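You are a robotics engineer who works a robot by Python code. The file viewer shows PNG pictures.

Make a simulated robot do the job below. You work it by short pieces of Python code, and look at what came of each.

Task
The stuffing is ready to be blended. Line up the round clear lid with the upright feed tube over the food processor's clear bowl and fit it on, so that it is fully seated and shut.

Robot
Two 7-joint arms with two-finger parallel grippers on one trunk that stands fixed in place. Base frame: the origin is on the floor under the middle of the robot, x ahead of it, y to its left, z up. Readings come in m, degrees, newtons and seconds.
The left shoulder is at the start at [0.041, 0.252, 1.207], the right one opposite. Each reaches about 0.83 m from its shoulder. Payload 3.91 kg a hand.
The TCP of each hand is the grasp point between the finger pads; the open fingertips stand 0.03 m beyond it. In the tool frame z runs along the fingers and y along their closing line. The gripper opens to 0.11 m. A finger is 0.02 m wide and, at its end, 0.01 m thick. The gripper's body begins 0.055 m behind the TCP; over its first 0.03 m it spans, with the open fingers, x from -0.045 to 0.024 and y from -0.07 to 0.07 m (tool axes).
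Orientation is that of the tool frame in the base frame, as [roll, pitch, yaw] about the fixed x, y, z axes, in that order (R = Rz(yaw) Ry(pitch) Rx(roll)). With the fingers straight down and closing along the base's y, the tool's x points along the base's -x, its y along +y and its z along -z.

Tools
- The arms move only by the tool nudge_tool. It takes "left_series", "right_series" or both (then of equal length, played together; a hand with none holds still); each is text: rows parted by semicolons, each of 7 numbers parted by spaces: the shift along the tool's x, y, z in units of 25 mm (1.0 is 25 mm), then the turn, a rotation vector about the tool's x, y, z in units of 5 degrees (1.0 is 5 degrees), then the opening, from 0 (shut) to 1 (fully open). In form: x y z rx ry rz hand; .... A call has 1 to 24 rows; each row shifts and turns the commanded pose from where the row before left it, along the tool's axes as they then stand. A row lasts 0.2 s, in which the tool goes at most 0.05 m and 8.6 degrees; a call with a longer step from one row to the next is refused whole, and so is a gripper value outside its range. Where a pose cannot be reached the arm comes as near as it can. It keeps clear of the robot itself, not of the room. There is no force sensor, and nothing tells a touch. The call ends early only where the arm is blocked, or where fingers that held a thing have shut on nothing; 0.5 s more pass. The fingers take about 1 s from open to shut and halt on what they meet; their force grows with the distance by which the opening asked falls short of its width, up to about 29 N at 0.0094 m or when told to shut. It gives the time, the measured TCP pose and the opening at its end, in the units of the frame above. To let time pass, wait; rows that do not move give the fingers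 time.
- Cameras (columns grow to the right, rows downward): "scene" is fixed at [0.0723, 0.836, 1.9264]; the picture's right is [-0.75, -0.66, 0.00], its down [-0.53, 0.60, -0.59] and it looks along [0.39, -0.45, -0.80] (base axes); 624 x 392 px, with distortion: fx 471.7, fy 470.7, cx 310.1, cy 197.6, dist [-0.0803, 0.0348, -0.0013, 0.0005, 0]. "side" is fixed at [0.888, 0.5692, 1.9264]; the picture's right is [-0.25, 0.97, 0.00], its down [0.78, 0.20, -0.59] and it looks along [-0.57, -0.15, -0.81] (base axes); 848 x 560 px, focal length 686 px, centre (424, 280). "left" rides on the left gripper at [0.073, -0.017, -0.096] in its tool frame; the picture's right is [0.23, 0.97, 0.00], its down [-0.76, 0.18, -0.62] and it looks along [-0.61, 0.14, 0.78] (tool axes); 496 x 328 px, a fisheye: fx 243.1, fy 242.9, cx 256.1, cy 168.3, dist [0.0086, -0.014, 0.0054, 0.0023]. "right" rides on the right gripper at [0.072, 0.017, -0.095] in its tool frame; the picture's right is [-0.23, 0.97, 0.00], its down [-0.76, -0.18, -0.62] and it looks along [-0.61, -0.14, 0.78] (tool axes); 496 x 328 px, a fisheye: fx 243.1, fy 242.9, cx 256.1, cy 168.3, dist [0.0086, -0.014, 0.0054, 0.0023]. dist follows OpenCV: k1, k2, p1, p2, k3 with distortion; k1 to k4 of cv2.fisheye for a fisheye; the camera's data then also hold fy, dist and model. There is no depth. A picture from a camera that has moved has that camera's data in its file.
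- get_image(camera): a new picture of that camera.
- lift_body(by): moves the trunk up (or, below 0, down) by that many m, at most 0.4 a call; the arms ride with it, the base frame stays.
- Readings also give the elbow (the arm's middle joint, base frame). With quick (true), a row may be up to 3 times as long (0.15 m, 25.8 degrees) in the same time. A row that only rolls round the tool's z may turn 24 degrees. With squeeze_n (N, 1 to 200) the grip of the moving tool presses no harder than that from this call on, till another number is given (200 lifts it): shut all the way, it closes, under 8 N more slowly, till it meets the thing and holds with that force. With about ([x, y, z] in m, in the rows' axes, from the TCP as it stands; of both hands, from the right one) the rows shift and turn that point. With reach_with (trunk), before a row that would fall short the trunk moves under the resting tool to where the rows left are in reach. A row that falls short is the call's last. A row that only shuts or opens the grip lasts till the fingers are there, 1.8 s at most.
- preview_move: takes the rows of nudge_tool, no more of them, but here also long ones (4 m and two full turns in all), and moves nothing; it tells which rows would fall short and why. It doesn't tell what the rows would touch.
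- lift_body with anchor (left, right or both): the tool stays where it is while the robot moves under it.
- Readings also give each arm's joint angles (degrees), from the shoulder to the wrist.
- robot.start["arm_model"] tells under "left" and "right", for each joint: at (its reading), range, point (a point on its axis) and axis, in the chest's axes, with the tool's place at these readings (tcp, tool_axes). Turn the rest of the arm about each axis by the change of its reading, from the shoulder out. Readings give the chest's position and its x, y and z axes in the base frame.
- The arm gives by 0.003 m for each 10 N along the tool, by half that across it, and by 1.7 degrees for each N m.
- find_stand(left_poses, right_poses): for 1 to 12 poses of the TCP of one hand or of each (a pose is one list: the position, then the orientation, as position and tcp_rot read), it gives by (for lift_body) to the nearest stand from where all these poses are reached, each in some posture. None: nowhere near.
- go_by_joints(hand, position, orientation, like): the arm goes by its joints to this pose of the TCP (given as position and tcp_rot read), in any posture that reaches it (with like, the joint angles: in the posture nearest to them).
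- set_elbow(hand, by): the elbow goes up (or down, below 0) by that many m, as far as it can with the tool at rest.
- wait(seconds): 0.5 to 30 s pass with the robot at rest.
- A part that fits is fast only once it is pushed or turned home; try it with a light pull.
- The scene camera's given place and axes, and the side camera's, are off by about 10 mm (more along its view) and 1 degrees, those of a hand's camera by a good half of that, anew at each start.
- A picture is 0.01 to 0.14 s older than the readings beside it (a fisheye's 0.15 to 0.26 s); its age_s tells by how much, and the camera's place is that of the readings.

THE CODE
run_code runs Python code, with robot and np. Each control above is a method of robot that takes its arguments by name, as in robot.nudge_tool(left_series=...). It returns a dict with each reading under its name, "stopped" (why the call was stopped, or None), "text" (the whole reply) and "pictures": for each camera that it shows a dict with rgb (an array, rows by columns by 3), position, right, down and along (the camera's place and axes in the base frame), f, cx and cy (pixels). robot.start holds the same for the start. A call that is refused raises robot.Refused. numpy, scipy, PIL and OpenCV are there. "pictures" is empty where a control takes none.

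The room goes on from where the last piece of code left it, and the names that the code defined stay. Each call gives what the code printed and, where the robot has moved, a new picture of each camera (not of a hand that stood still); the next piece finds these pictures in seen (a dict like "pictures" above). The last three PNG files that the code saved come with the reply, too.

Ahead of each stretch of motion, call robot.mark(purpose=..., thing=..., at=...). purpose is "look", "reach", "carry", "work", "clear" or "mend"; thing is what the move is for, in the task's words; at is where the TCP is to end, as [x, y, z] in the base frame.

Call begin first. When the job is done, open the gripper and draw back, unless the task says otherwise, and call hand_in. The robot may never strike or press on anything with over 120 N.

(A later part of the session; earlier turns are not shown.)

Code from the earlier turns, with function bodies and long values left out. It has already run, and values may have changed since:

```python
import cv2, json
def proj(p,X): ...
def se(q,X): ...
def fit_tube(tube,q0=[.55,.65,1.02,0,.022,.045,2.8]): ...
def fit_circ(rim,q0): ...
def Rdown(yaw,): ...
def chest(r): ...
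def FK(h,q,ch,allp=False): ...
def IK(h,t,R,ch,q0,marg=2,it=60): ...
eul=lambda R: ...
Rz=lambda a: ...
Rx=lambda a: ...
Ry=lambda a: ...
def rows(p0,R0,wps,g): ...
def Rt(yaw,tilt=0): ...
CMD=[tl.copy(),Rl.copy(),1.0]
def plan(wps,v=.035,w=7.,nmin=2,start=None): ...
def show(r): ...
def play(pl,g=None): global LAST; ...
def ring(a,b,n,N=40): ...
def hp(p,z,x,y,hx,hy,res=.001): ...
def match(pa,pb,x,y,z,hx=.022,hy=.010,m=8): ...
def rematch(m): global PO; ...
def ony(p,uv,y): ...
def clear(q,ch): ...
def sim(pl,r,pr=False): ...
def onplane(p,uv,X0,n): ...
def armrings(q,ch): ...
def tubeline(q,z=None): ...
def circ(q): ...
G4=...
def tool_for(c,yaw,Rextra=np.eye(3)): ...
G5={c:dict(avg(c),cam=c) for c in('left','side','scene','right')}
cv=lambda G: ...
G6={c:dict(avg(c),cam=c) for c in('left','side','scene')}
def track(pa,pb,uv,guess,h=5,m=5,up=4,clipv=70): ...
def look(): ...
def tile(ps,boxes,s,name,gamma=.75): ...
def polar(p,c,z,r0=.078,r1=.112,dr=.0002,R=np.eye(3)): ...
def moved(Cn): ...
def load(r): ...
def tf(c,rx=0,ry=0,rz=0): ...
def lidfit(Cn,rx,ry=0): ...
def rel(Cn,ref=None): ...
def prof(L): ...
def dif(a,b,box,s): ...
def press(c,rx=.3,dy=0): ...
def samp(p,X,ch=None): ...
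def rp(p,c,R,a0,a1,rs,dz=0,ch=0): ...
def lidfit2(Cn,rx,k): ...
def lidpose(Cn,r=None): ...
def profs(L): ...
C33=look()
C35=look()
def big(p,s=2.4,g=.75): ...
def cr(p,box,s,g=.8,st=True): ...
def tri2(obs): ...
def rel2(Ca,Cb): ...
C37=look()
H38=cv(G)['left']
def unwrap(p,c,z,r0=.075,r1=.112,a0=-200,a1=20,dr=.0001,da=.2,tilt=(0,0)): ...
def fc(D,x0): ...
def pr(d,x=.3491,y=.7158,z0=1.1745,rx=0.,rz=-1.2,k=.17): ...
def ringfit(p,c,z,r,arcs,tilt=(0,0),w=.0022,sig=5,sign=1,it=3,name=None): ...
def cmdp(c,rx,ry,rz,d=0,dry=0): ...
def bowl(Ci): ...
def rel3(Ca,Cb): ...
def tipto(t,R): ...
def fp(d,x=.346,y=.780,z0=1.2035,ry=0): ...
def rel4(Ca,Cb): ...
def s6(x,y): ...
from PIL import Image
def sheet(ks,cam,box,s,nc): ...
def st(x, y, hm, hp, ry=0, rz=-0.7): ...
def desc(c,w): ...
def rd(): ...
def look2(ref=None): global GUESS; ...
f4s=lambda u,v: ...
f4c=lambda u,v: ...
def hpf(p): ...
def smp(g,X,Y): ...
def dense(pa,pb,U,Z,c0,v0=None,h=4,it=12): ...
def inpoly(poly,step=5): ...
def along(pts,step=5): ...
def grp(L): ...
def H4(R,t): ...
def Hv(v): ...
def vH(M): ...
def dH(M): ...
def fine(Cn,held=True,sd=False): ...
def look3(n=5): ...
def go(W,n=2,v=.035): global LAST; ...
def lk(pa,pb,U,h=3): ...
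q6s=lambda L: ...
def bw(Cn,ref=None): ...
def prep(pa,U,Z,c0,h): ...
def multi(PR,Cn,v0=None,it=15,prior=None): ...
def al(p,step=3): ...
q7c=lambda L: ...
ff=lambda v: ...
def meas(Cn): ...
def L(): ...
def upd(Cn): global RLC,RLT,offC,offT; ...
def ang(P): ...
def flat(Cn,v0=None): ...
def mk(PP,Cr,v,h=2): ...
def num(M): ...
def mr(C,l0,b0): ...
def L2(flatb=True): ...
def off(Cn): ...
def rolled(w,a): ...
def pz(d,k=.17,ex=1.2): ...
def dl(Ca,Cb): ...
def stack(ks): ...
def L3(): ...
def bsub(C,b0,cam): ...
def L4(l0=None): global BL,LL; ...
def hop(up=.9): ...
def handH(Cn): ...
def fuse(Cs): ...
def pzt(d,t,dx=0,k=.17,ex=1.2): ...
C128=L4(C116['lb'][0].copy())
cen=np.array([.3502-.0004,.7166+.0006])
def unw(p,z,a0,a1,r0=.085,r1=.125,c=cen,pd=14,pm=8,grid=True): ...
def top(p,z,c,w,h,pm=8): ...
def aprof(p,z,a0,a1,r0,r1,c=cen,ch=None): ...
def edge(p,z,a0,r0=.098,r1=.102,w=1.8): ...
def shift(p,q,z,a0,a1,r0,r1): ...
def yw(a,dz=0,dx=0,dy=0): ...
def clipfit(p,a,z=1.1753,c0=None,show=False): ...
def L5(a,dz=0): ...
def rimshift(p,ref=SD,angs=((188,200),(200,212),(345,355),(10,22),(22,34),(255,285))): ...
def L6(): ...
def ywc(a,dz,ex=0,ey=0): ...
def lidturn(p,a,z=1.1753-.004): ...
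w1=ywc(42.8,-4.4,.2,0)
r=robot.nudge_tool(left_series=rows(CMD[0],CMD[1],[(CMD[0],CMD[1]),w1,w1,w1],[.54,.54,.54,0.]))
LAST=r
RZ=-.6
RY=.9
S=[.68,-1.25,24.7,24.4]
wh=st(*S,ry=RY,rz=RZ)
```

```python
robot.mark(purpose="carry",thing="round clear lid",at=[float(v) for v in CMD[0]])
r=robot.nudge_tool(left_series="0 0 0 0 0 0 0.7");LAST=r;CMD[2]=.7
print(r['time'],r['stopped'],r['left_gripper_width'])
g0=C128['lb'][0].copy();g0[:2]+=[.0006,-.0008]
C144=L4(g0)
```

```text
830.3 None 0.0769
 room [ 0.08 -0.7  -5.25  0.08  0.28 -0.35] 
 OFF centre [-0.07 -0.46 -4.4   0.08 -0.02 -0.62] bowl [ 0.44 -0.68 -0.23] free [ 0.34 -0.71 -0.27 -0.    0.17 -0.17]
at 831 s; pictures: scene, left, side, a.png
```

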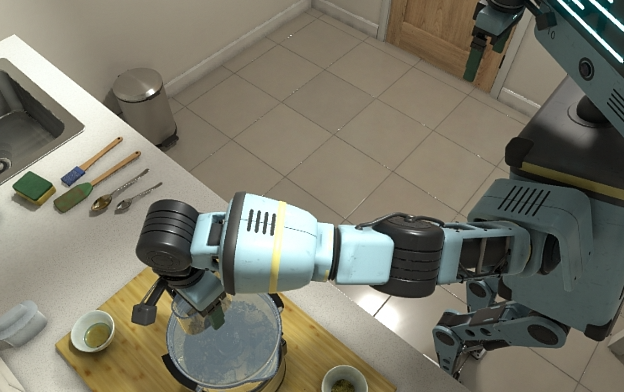

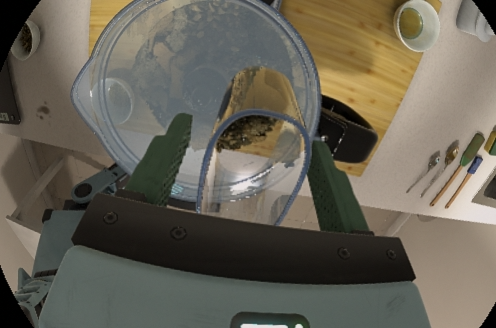

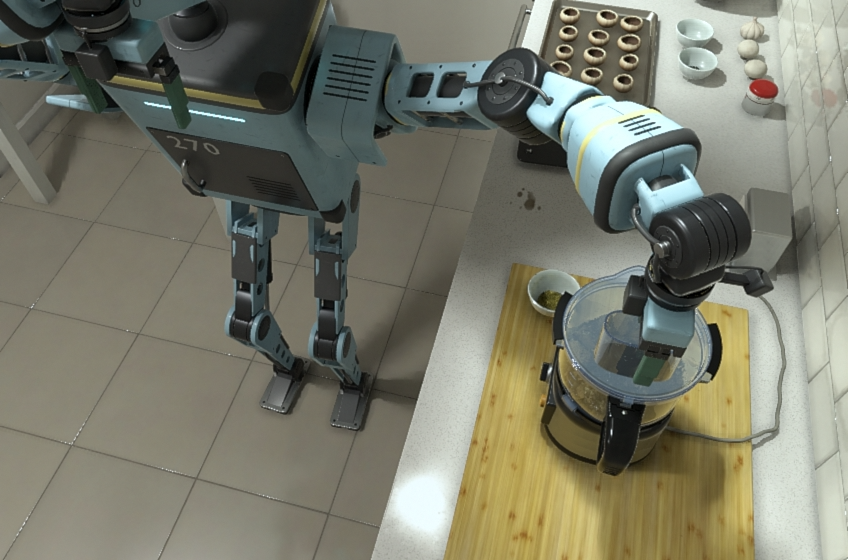

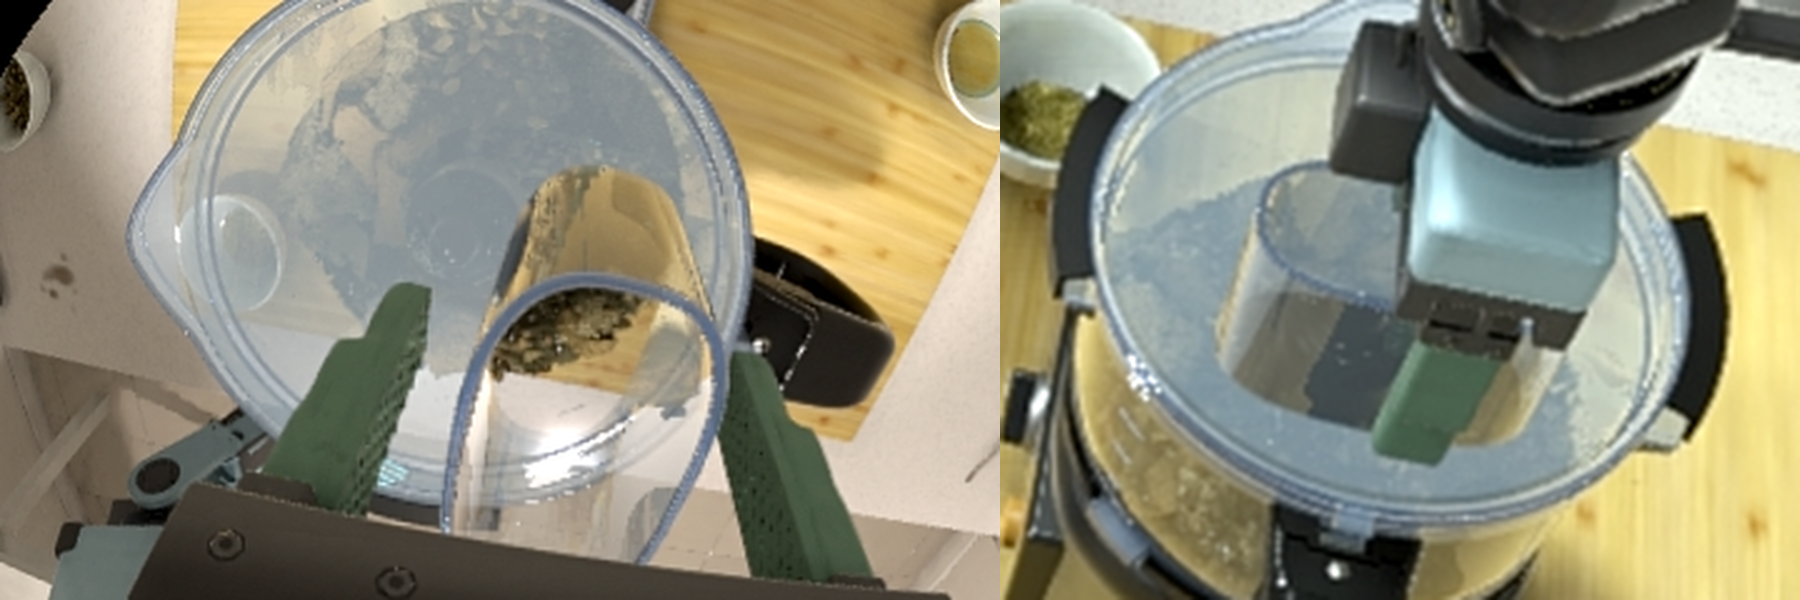

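```python
w1=st(.55,-1.55,-4.7,-.5,ry=.5,rz=-.7)
robot.mark(purpose="mend",thing="round clear lid",at=[float(v) for v in w1[0]])
pl=plan([w1],nmin=3)
r=robot.nudge_tool(left_series=rows(CMD[0],CMD[1],pl+[w1],[.66,.62,.58,0.]));LAST=r;CMD[:]=[w1[0].copy(),w1[1].copy(),0.]
print(r['time'],r['stopped'],r['left_gripper_width'])
go([st(.55,-1.3,1.5,1.3,ry=.5,rz=-.65)],3)
C145=L4()
```

```text
832.6 None 0.0517
833.8 None 0.0517 [0.0215, 0.0007, 1.2138] 
cmd  x 0.55 y -1.30 hm 1.50 hp 1.30 ry 0.50 rz -0.65
hand x -0.37 y -0.68 hm 0.95 hp 1.64 ry 0.44 rz -0.60
 room [-0.25 -0.15  0.14  2.91  0.19 -0.39] 
 OFF centre [-0.4   0.1   0.99  2.91 -0.11 -0.66] bowl [ 0.45 -0.7  -0.22] free [ 0.32 -0.71 -0.27 -0.02  0.14 -0.16]
at 834 s; pictures: scene, left, side, a.png
```

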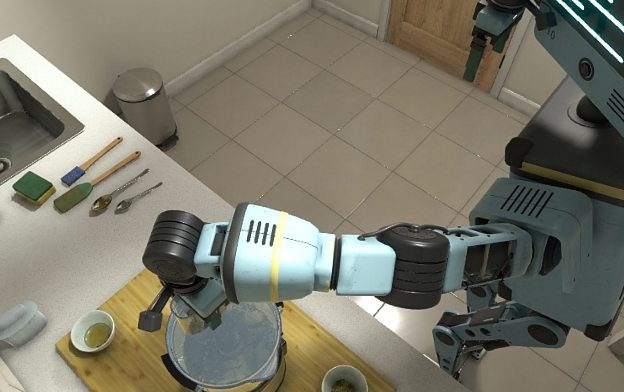

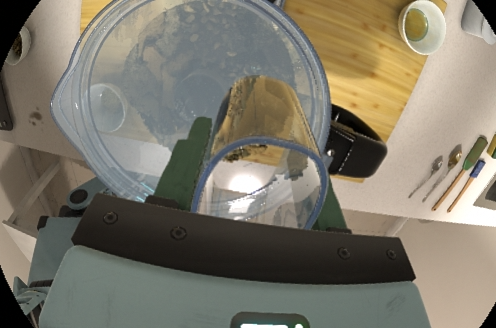

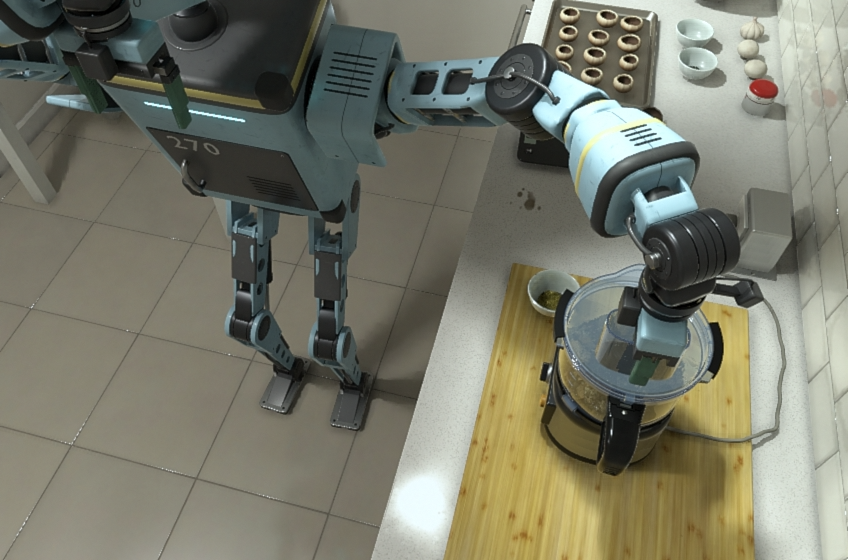

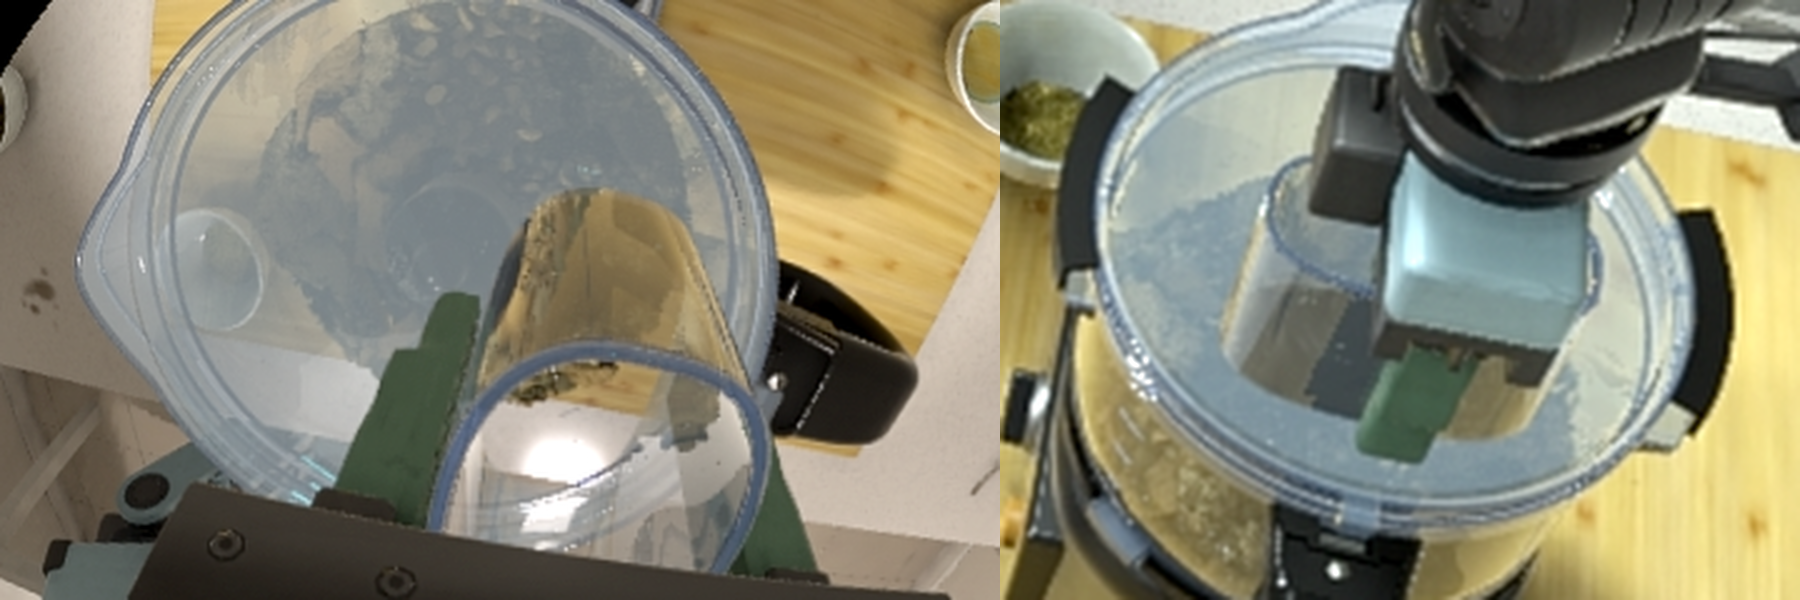

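```python
S=[.6,-1.35,27.2,25.6];RY=.9;RZ=-.55
wh=st(*S,ry=RY,rz=RZ)
robot.mark(purpose="mend",thing="round clear lid",at=[float(v) for v in wh[0]])
go([st(.55,-1.35,10,8.6,ry=.7,rz=-.6),wh],2)
C146=L4()
```

```text
835.5 None 0.0517 [0.0219, 0.0006, 1.2138] 
cmd  x 0.60 y -1.35 hm 27.20 hp 25.60 ry 0.90 rz -0.55
hand x 1.17 y -0.53 hm 27.46 hp 25.96 ry 0.93 rz -0.50
 room [ 0.3  -0.27 26.14 27.21  0.61 -0.34] 
 OFF centre [ 0.1   0.06 26.99 27.21  0.31 -0.64] bowl [ 0.5  -0.77 -0.2 ] free [ 0.37 -0.75 -0.32 -0.   -0.01 -0.16]
at 836 s; pictures: scene, left, side, a.png
```

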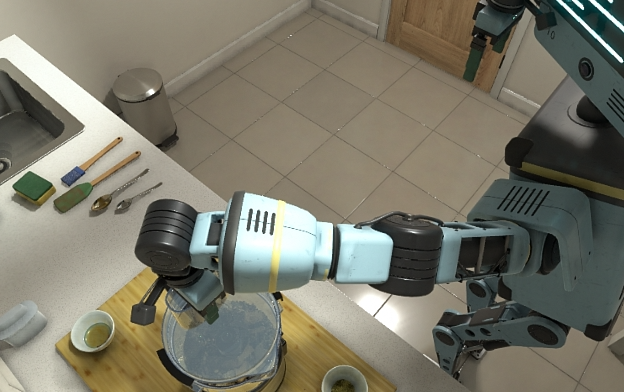

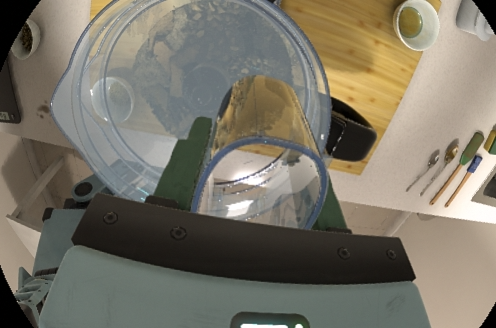

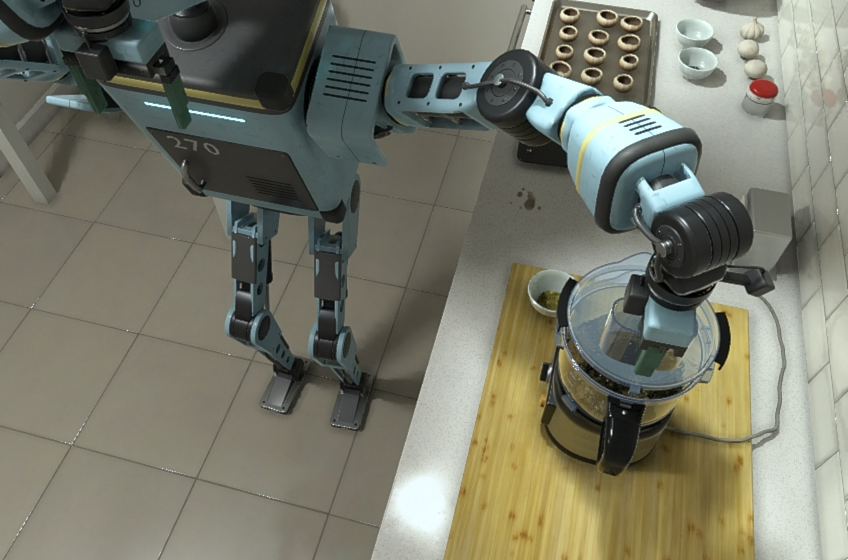

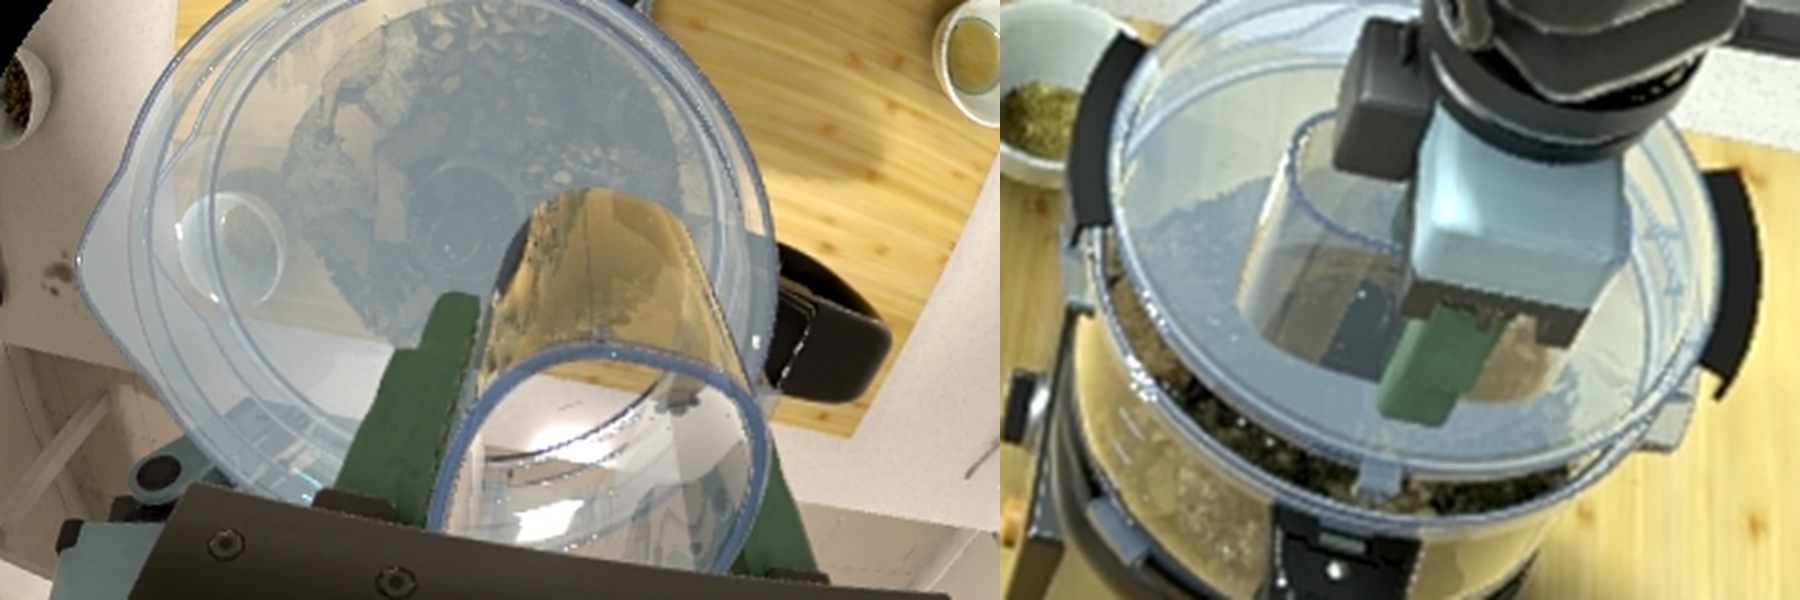

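```python
print(LAST['time'], CMD[2])
if CMD[2]==0:
    Cc=L4();o=Cc['o']
    if abs(o[0])<.3 and abs(o[1])<.2 and 25<o[2]<29:
        robot.mark(purpose="mend",thing="round clear lid",at=[float(v) for v in CMD[0]])
        r=robot.nudge_tool(left_series="0 0 0 0 0 0 0.7");LAST=r;CMD[2]=.7
        print(r['time'],r['stopped'],r['left_gripper_width'])
if CMD[2]>0: C147=L4(g0.copy())
```

```text
835.5 0.0
cmd  x 0.60 y -1.35 hm 27.20 hp 25.60 ry 0.90 rz -0.55
hand x 1.17 y -0.53 hm 27.46 hp 25.96 ry 0.93 rz -0.50
 room [ 0.31 -0.26 26.12 27.21  0.6  -0.34] 
 OFF centre [ 0.11  0.07 26.98 27.2   0.3  -0.64] bowl [ 0.5  -0.77 -0.19] free [ 0.35 -0.75 -0.34 -0.01 -0.01 -0.16]
836.6 None 0.0767
 room [ 0.26  0.18 -0.96 -4.33  0.31 -0.33] 
 OFF centre [ 0.07  0.44 -0.11 -4.33  0.   -0.6 ] bowl [ 0.48 -0.7  -0.23] free [ 0.36 -0.66 -0.29 -0.05  0.11 -0.18]
at 837 s; pictures: scene, left, side, a.png
```

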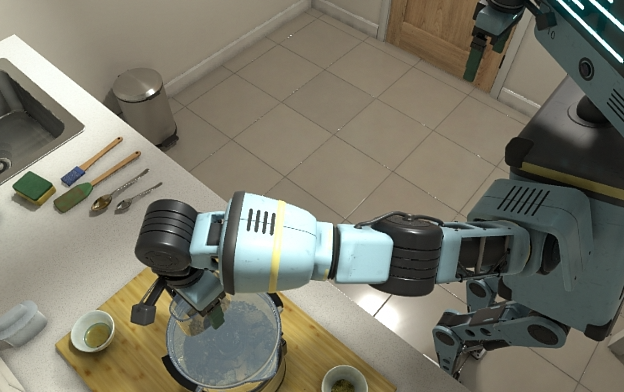

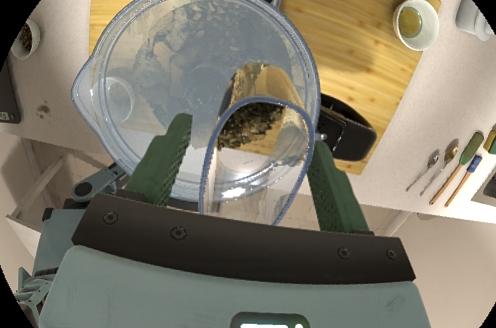

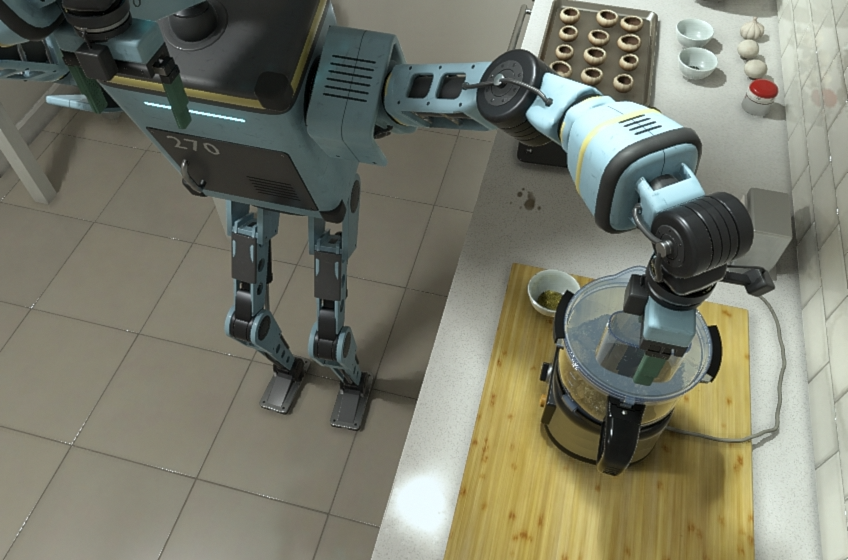

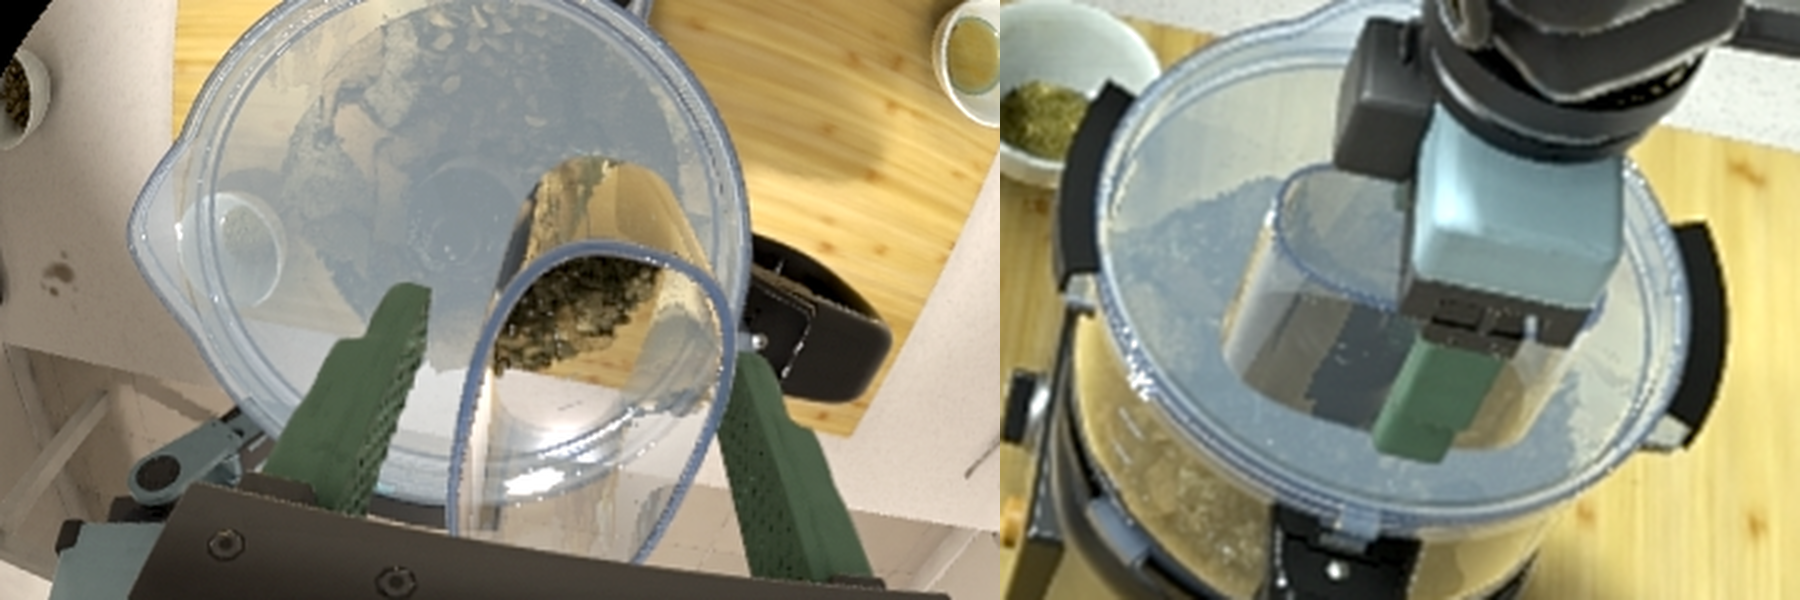

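```python
def zc(p,box,s,lo=1,hi=99):
    a=p['rgb'][box[1]:box[3],box[0]:box[2]].astype(float);l_,h_=np.percentile(a,[lo,hi]);a=np.clip((a-l_)/(h_-l_),0,1)
    return cv2.resize((a*255).astype(np.uint8),None,fx=s,fy=s,interpolation=cv2.INTER_LANCZOS4)
T=[zc(p,(180,110,300,180),8) for p in(C33['left'],H38,C35['left'],C37['left'])]
Image.fromarray(np.vstack([np.hstack(T[:2]),np.hstack(T[2:])])).save('k1.png')
T=[cv2.resize(g[c]['rgb'],(640,420)) for g in(G4,G5,G6) for c in('left','side','scene')]
Image.fromarray(np.vstack([np.hstack(T[i:i+3]) for i in(0,3,6)])).save('k2.png')
Image.open('k1.png').save('a.png')
```

```text
at 837 s; pictures: k1.png, k2.png, a.png
```

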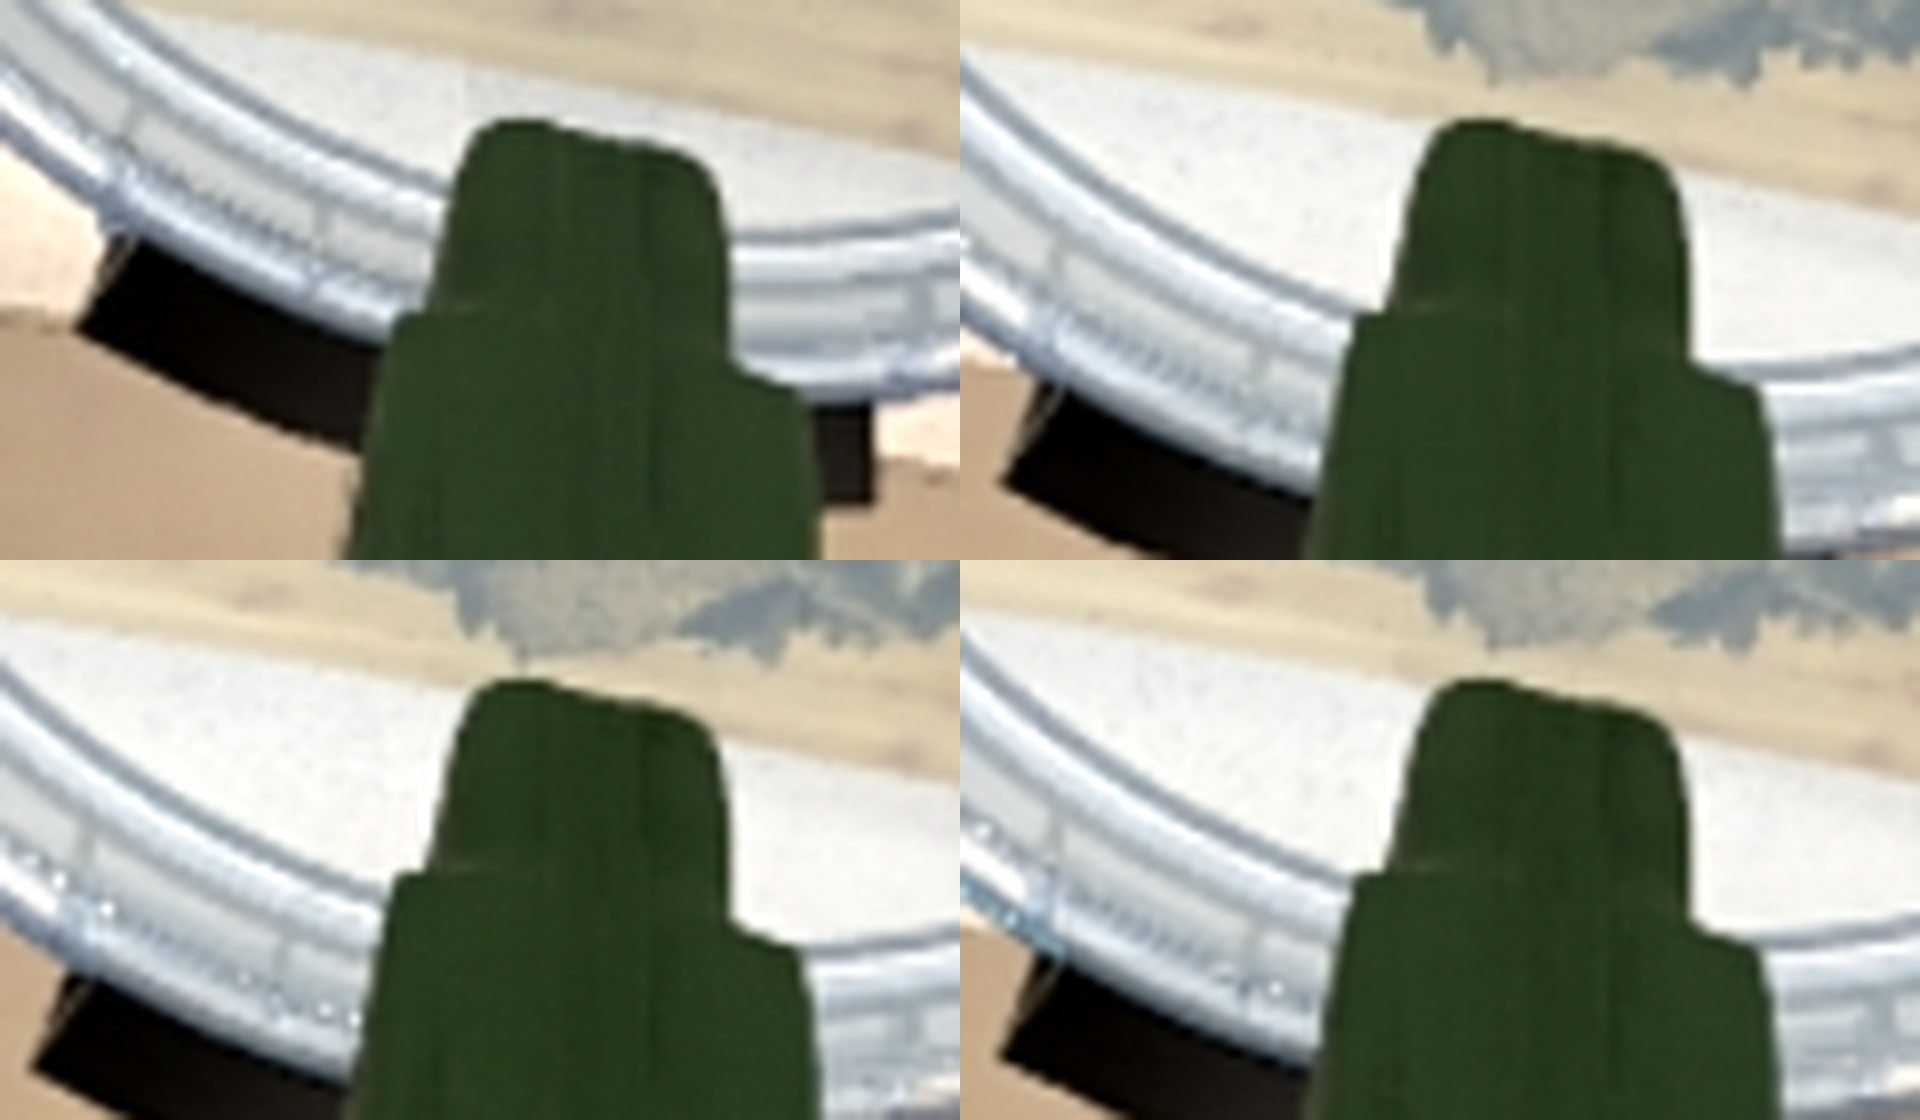

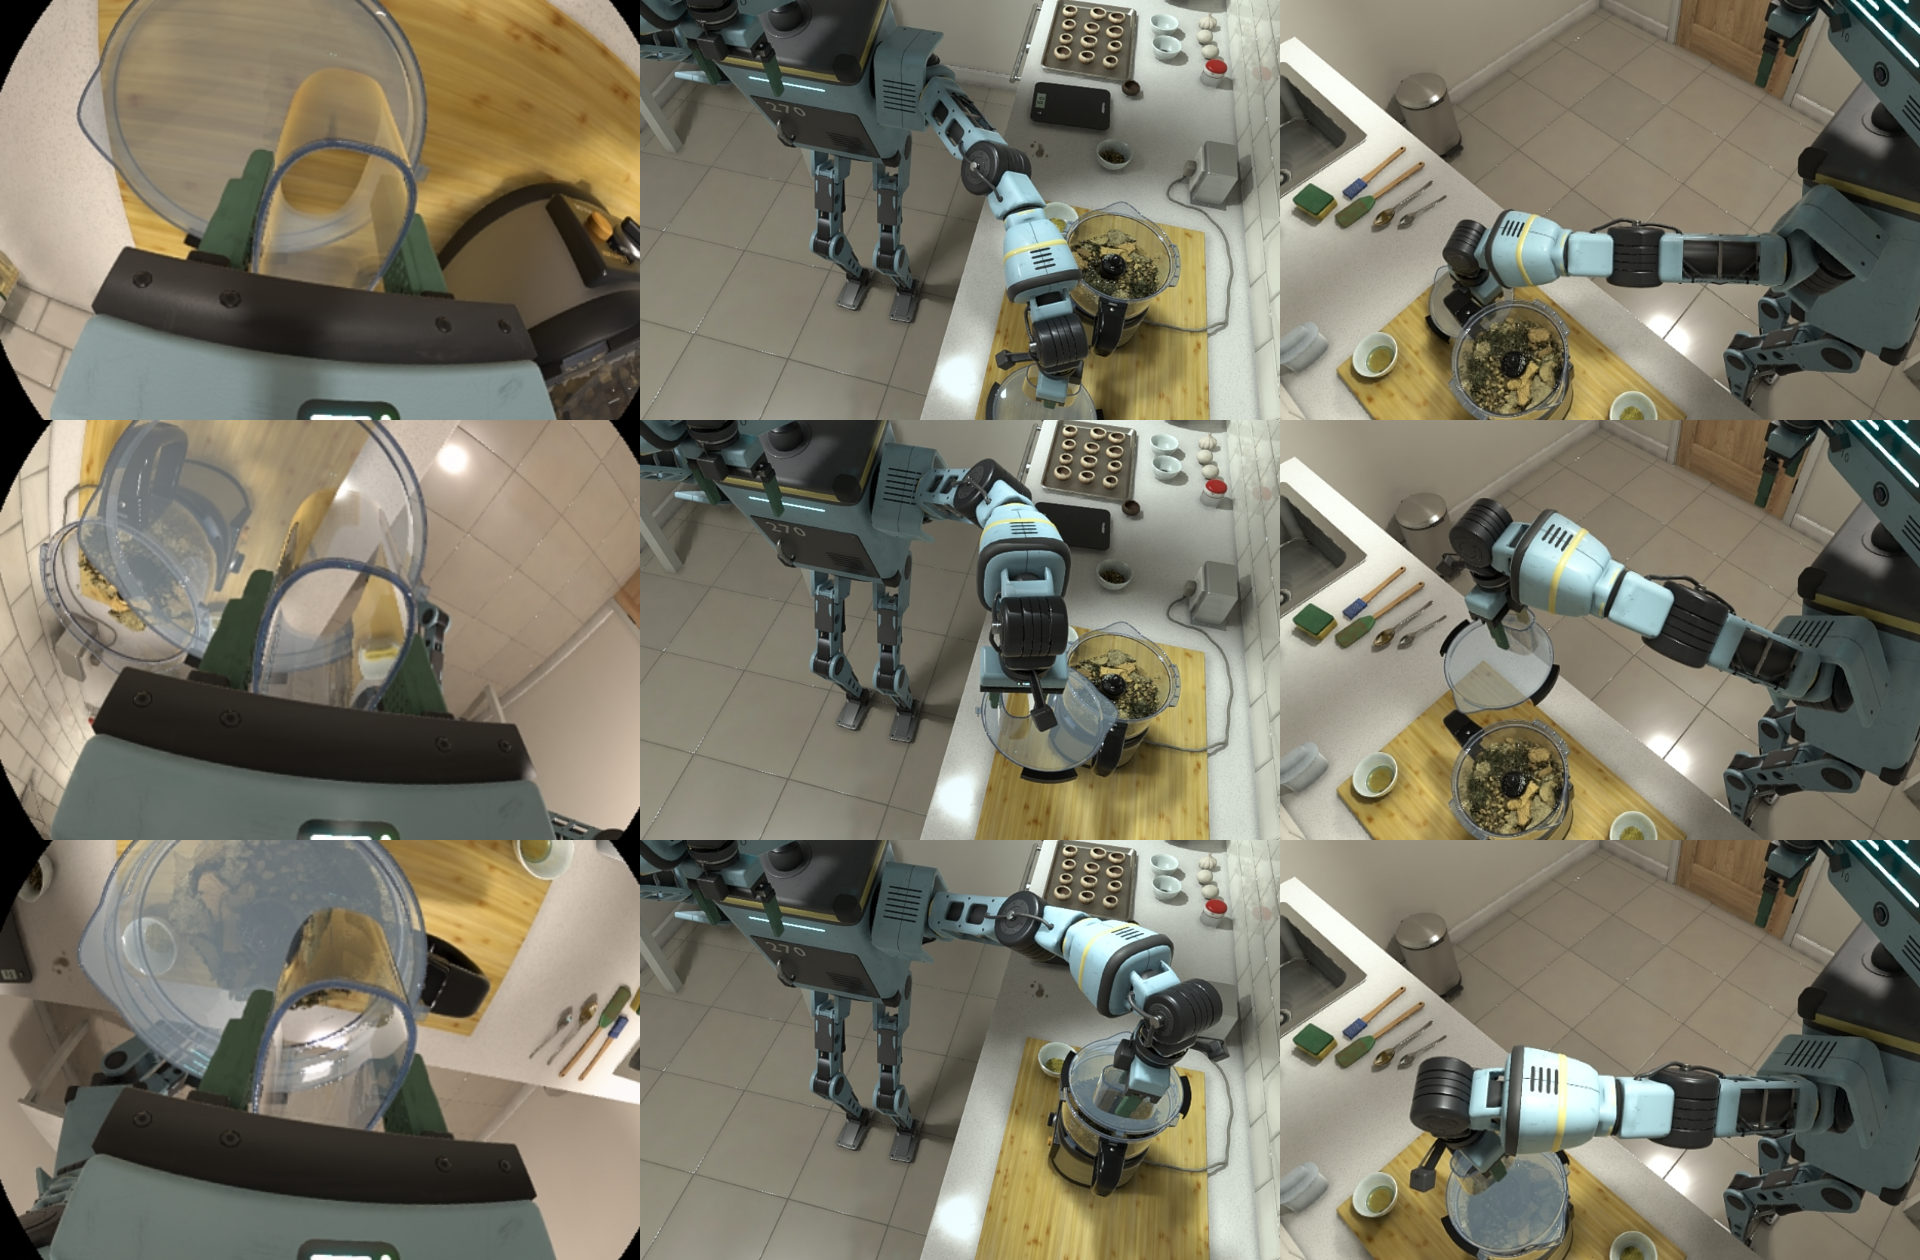

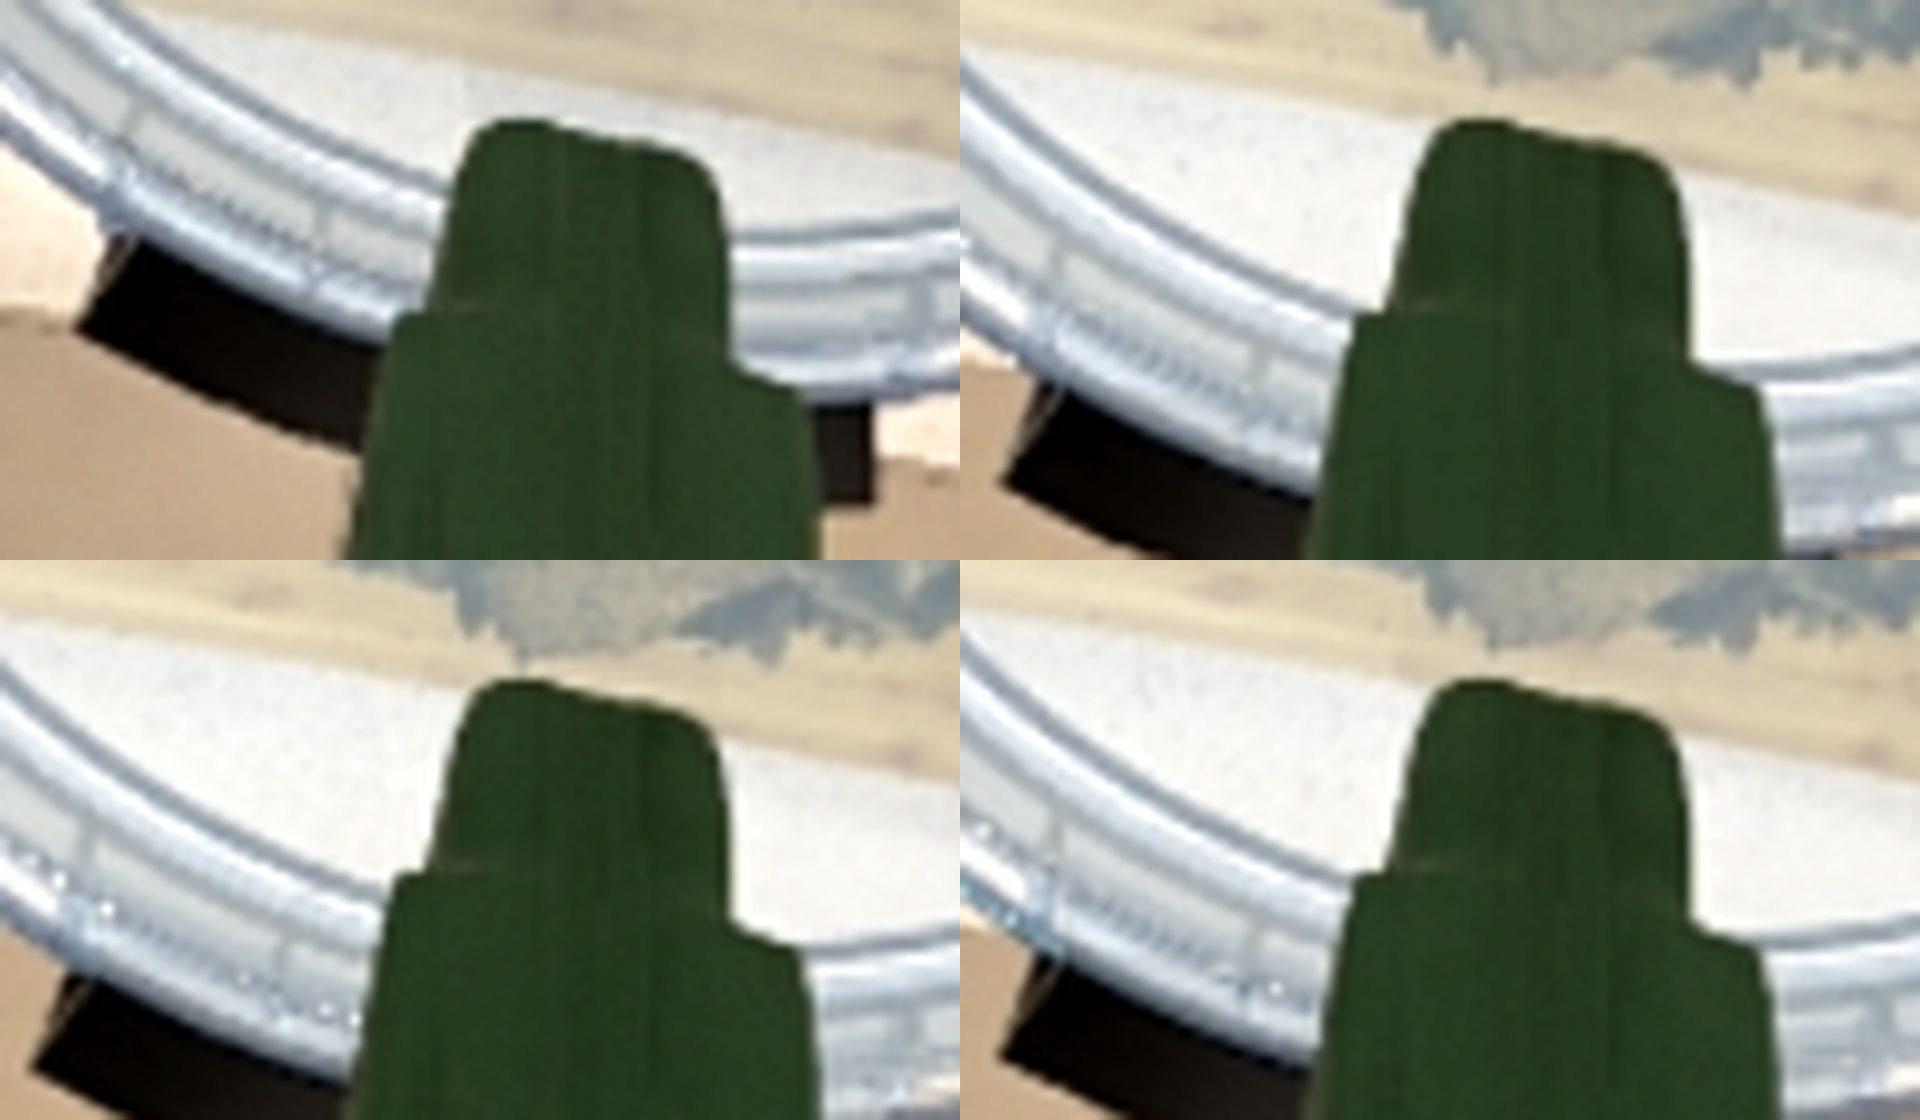

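View /workdir/runs/start0/k2.png

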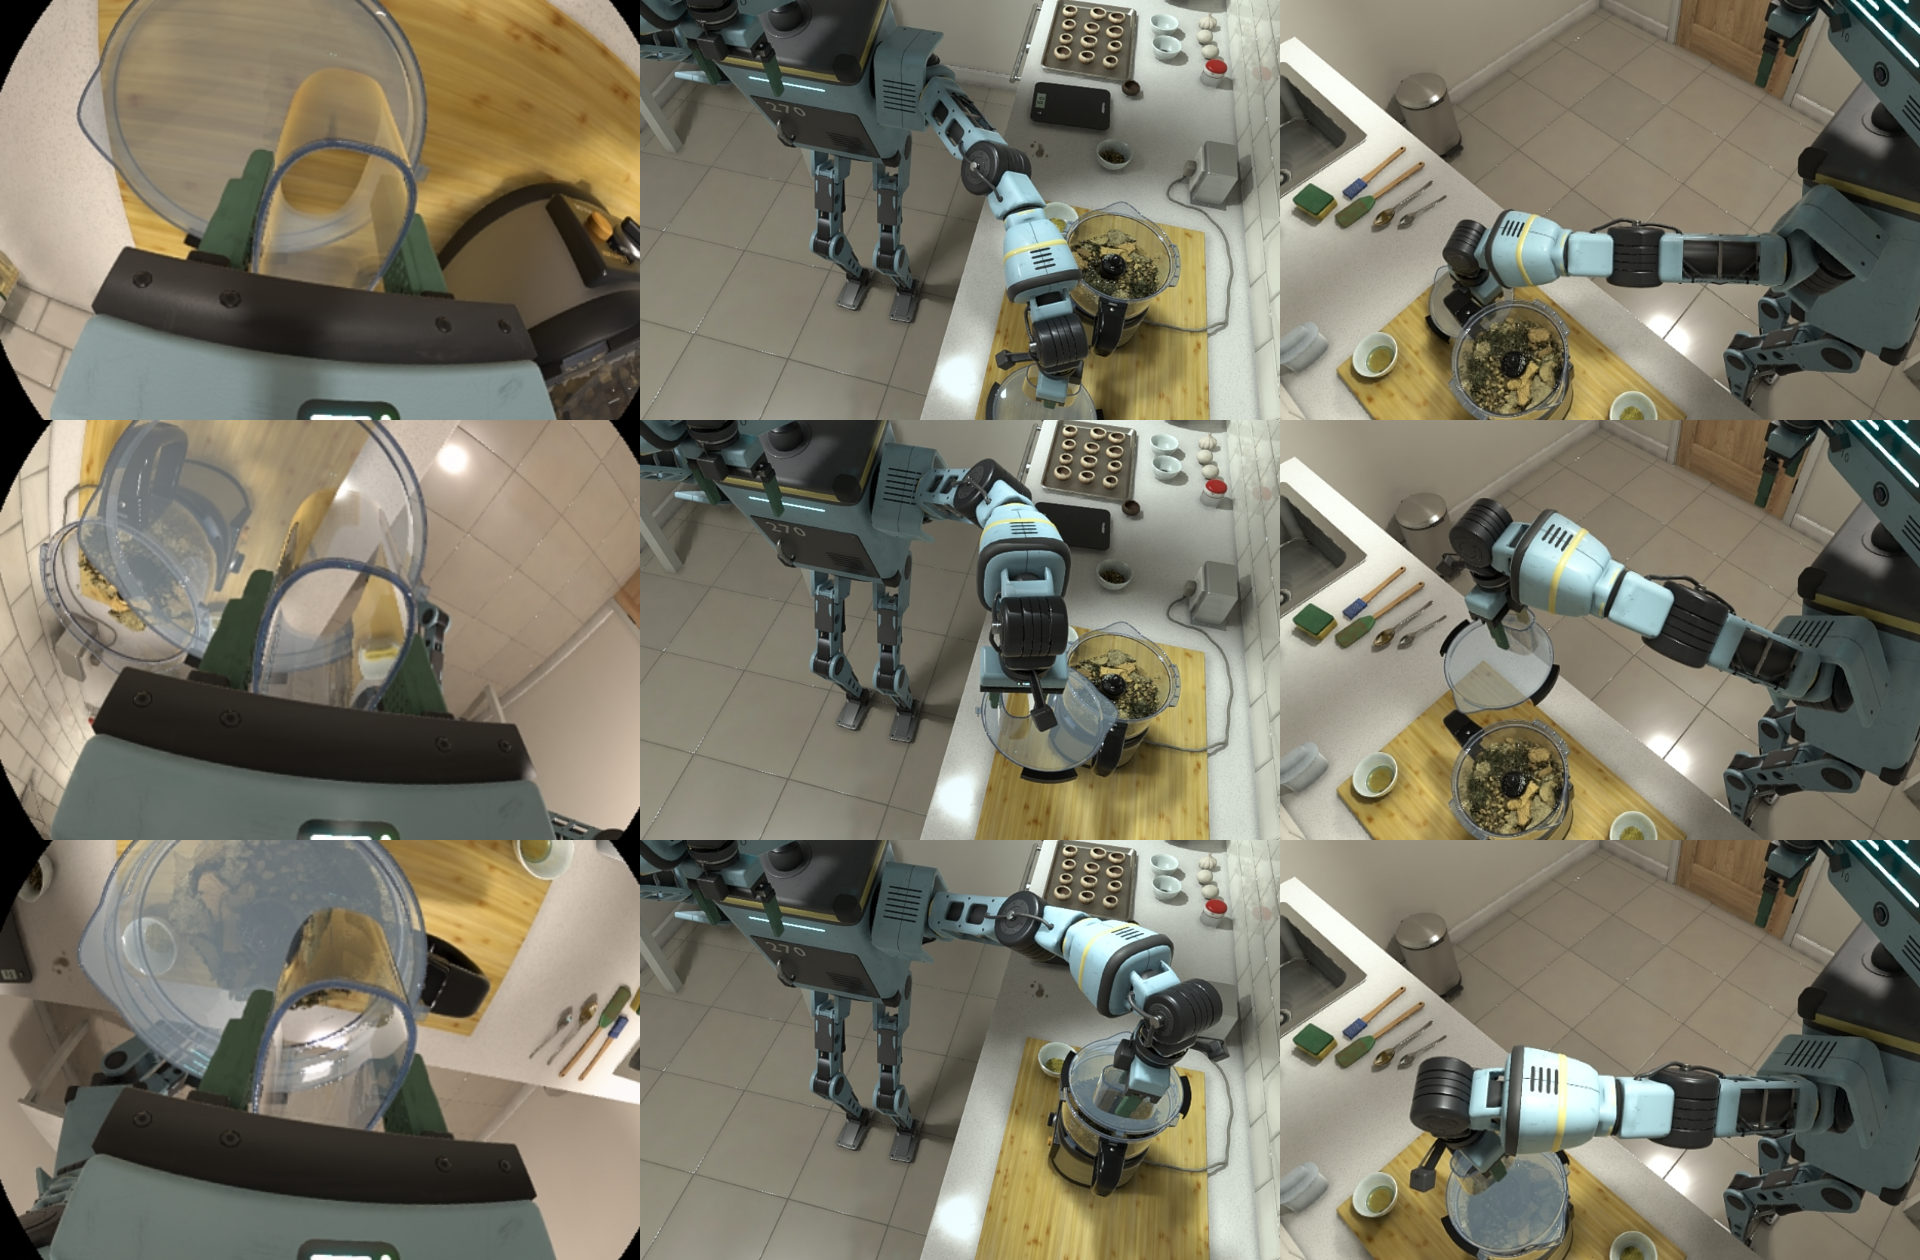

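```python
T=[]
for k in('C131','C132','C133','C134','C135','C136','C137'):
    C_=globals()[k];T.append(np.hstack([unw(C_[c],1.175,160,215,r0=.078,r1=.104,pd=11,pm=8) for c in('side','scene')]+[unw(C_['side'],1.175,-15,40,r0=.078,r1=.104,pd=11,pm=8)]))
Image.fromarray(np.vstack(T)).save('a.png')
def rp_(q,a0,a1,r0,r1):
    r=np.arange(r0,r1,.00005);Aa,Rr_=np.meshgrid(np.radians(np.linspace(a0,a1,25)),r)
    uv=proj(q,np.stack([cen[0]+Rr_*np.cos(Aa),cen[1]+Rr_*np.sin(Aa),Aa*0+1.175],-1).reshape(-1,3)).reshape(*Aa.shape,2).astype(np.float32)
    return cv2.remap(q['rgb'].astype(np.float32).mean(2),uv[...,0],uv[...,1],cv2.INTER_CUBIC).mean(1)
```

```text
at 837 s; pictures: a.png
```

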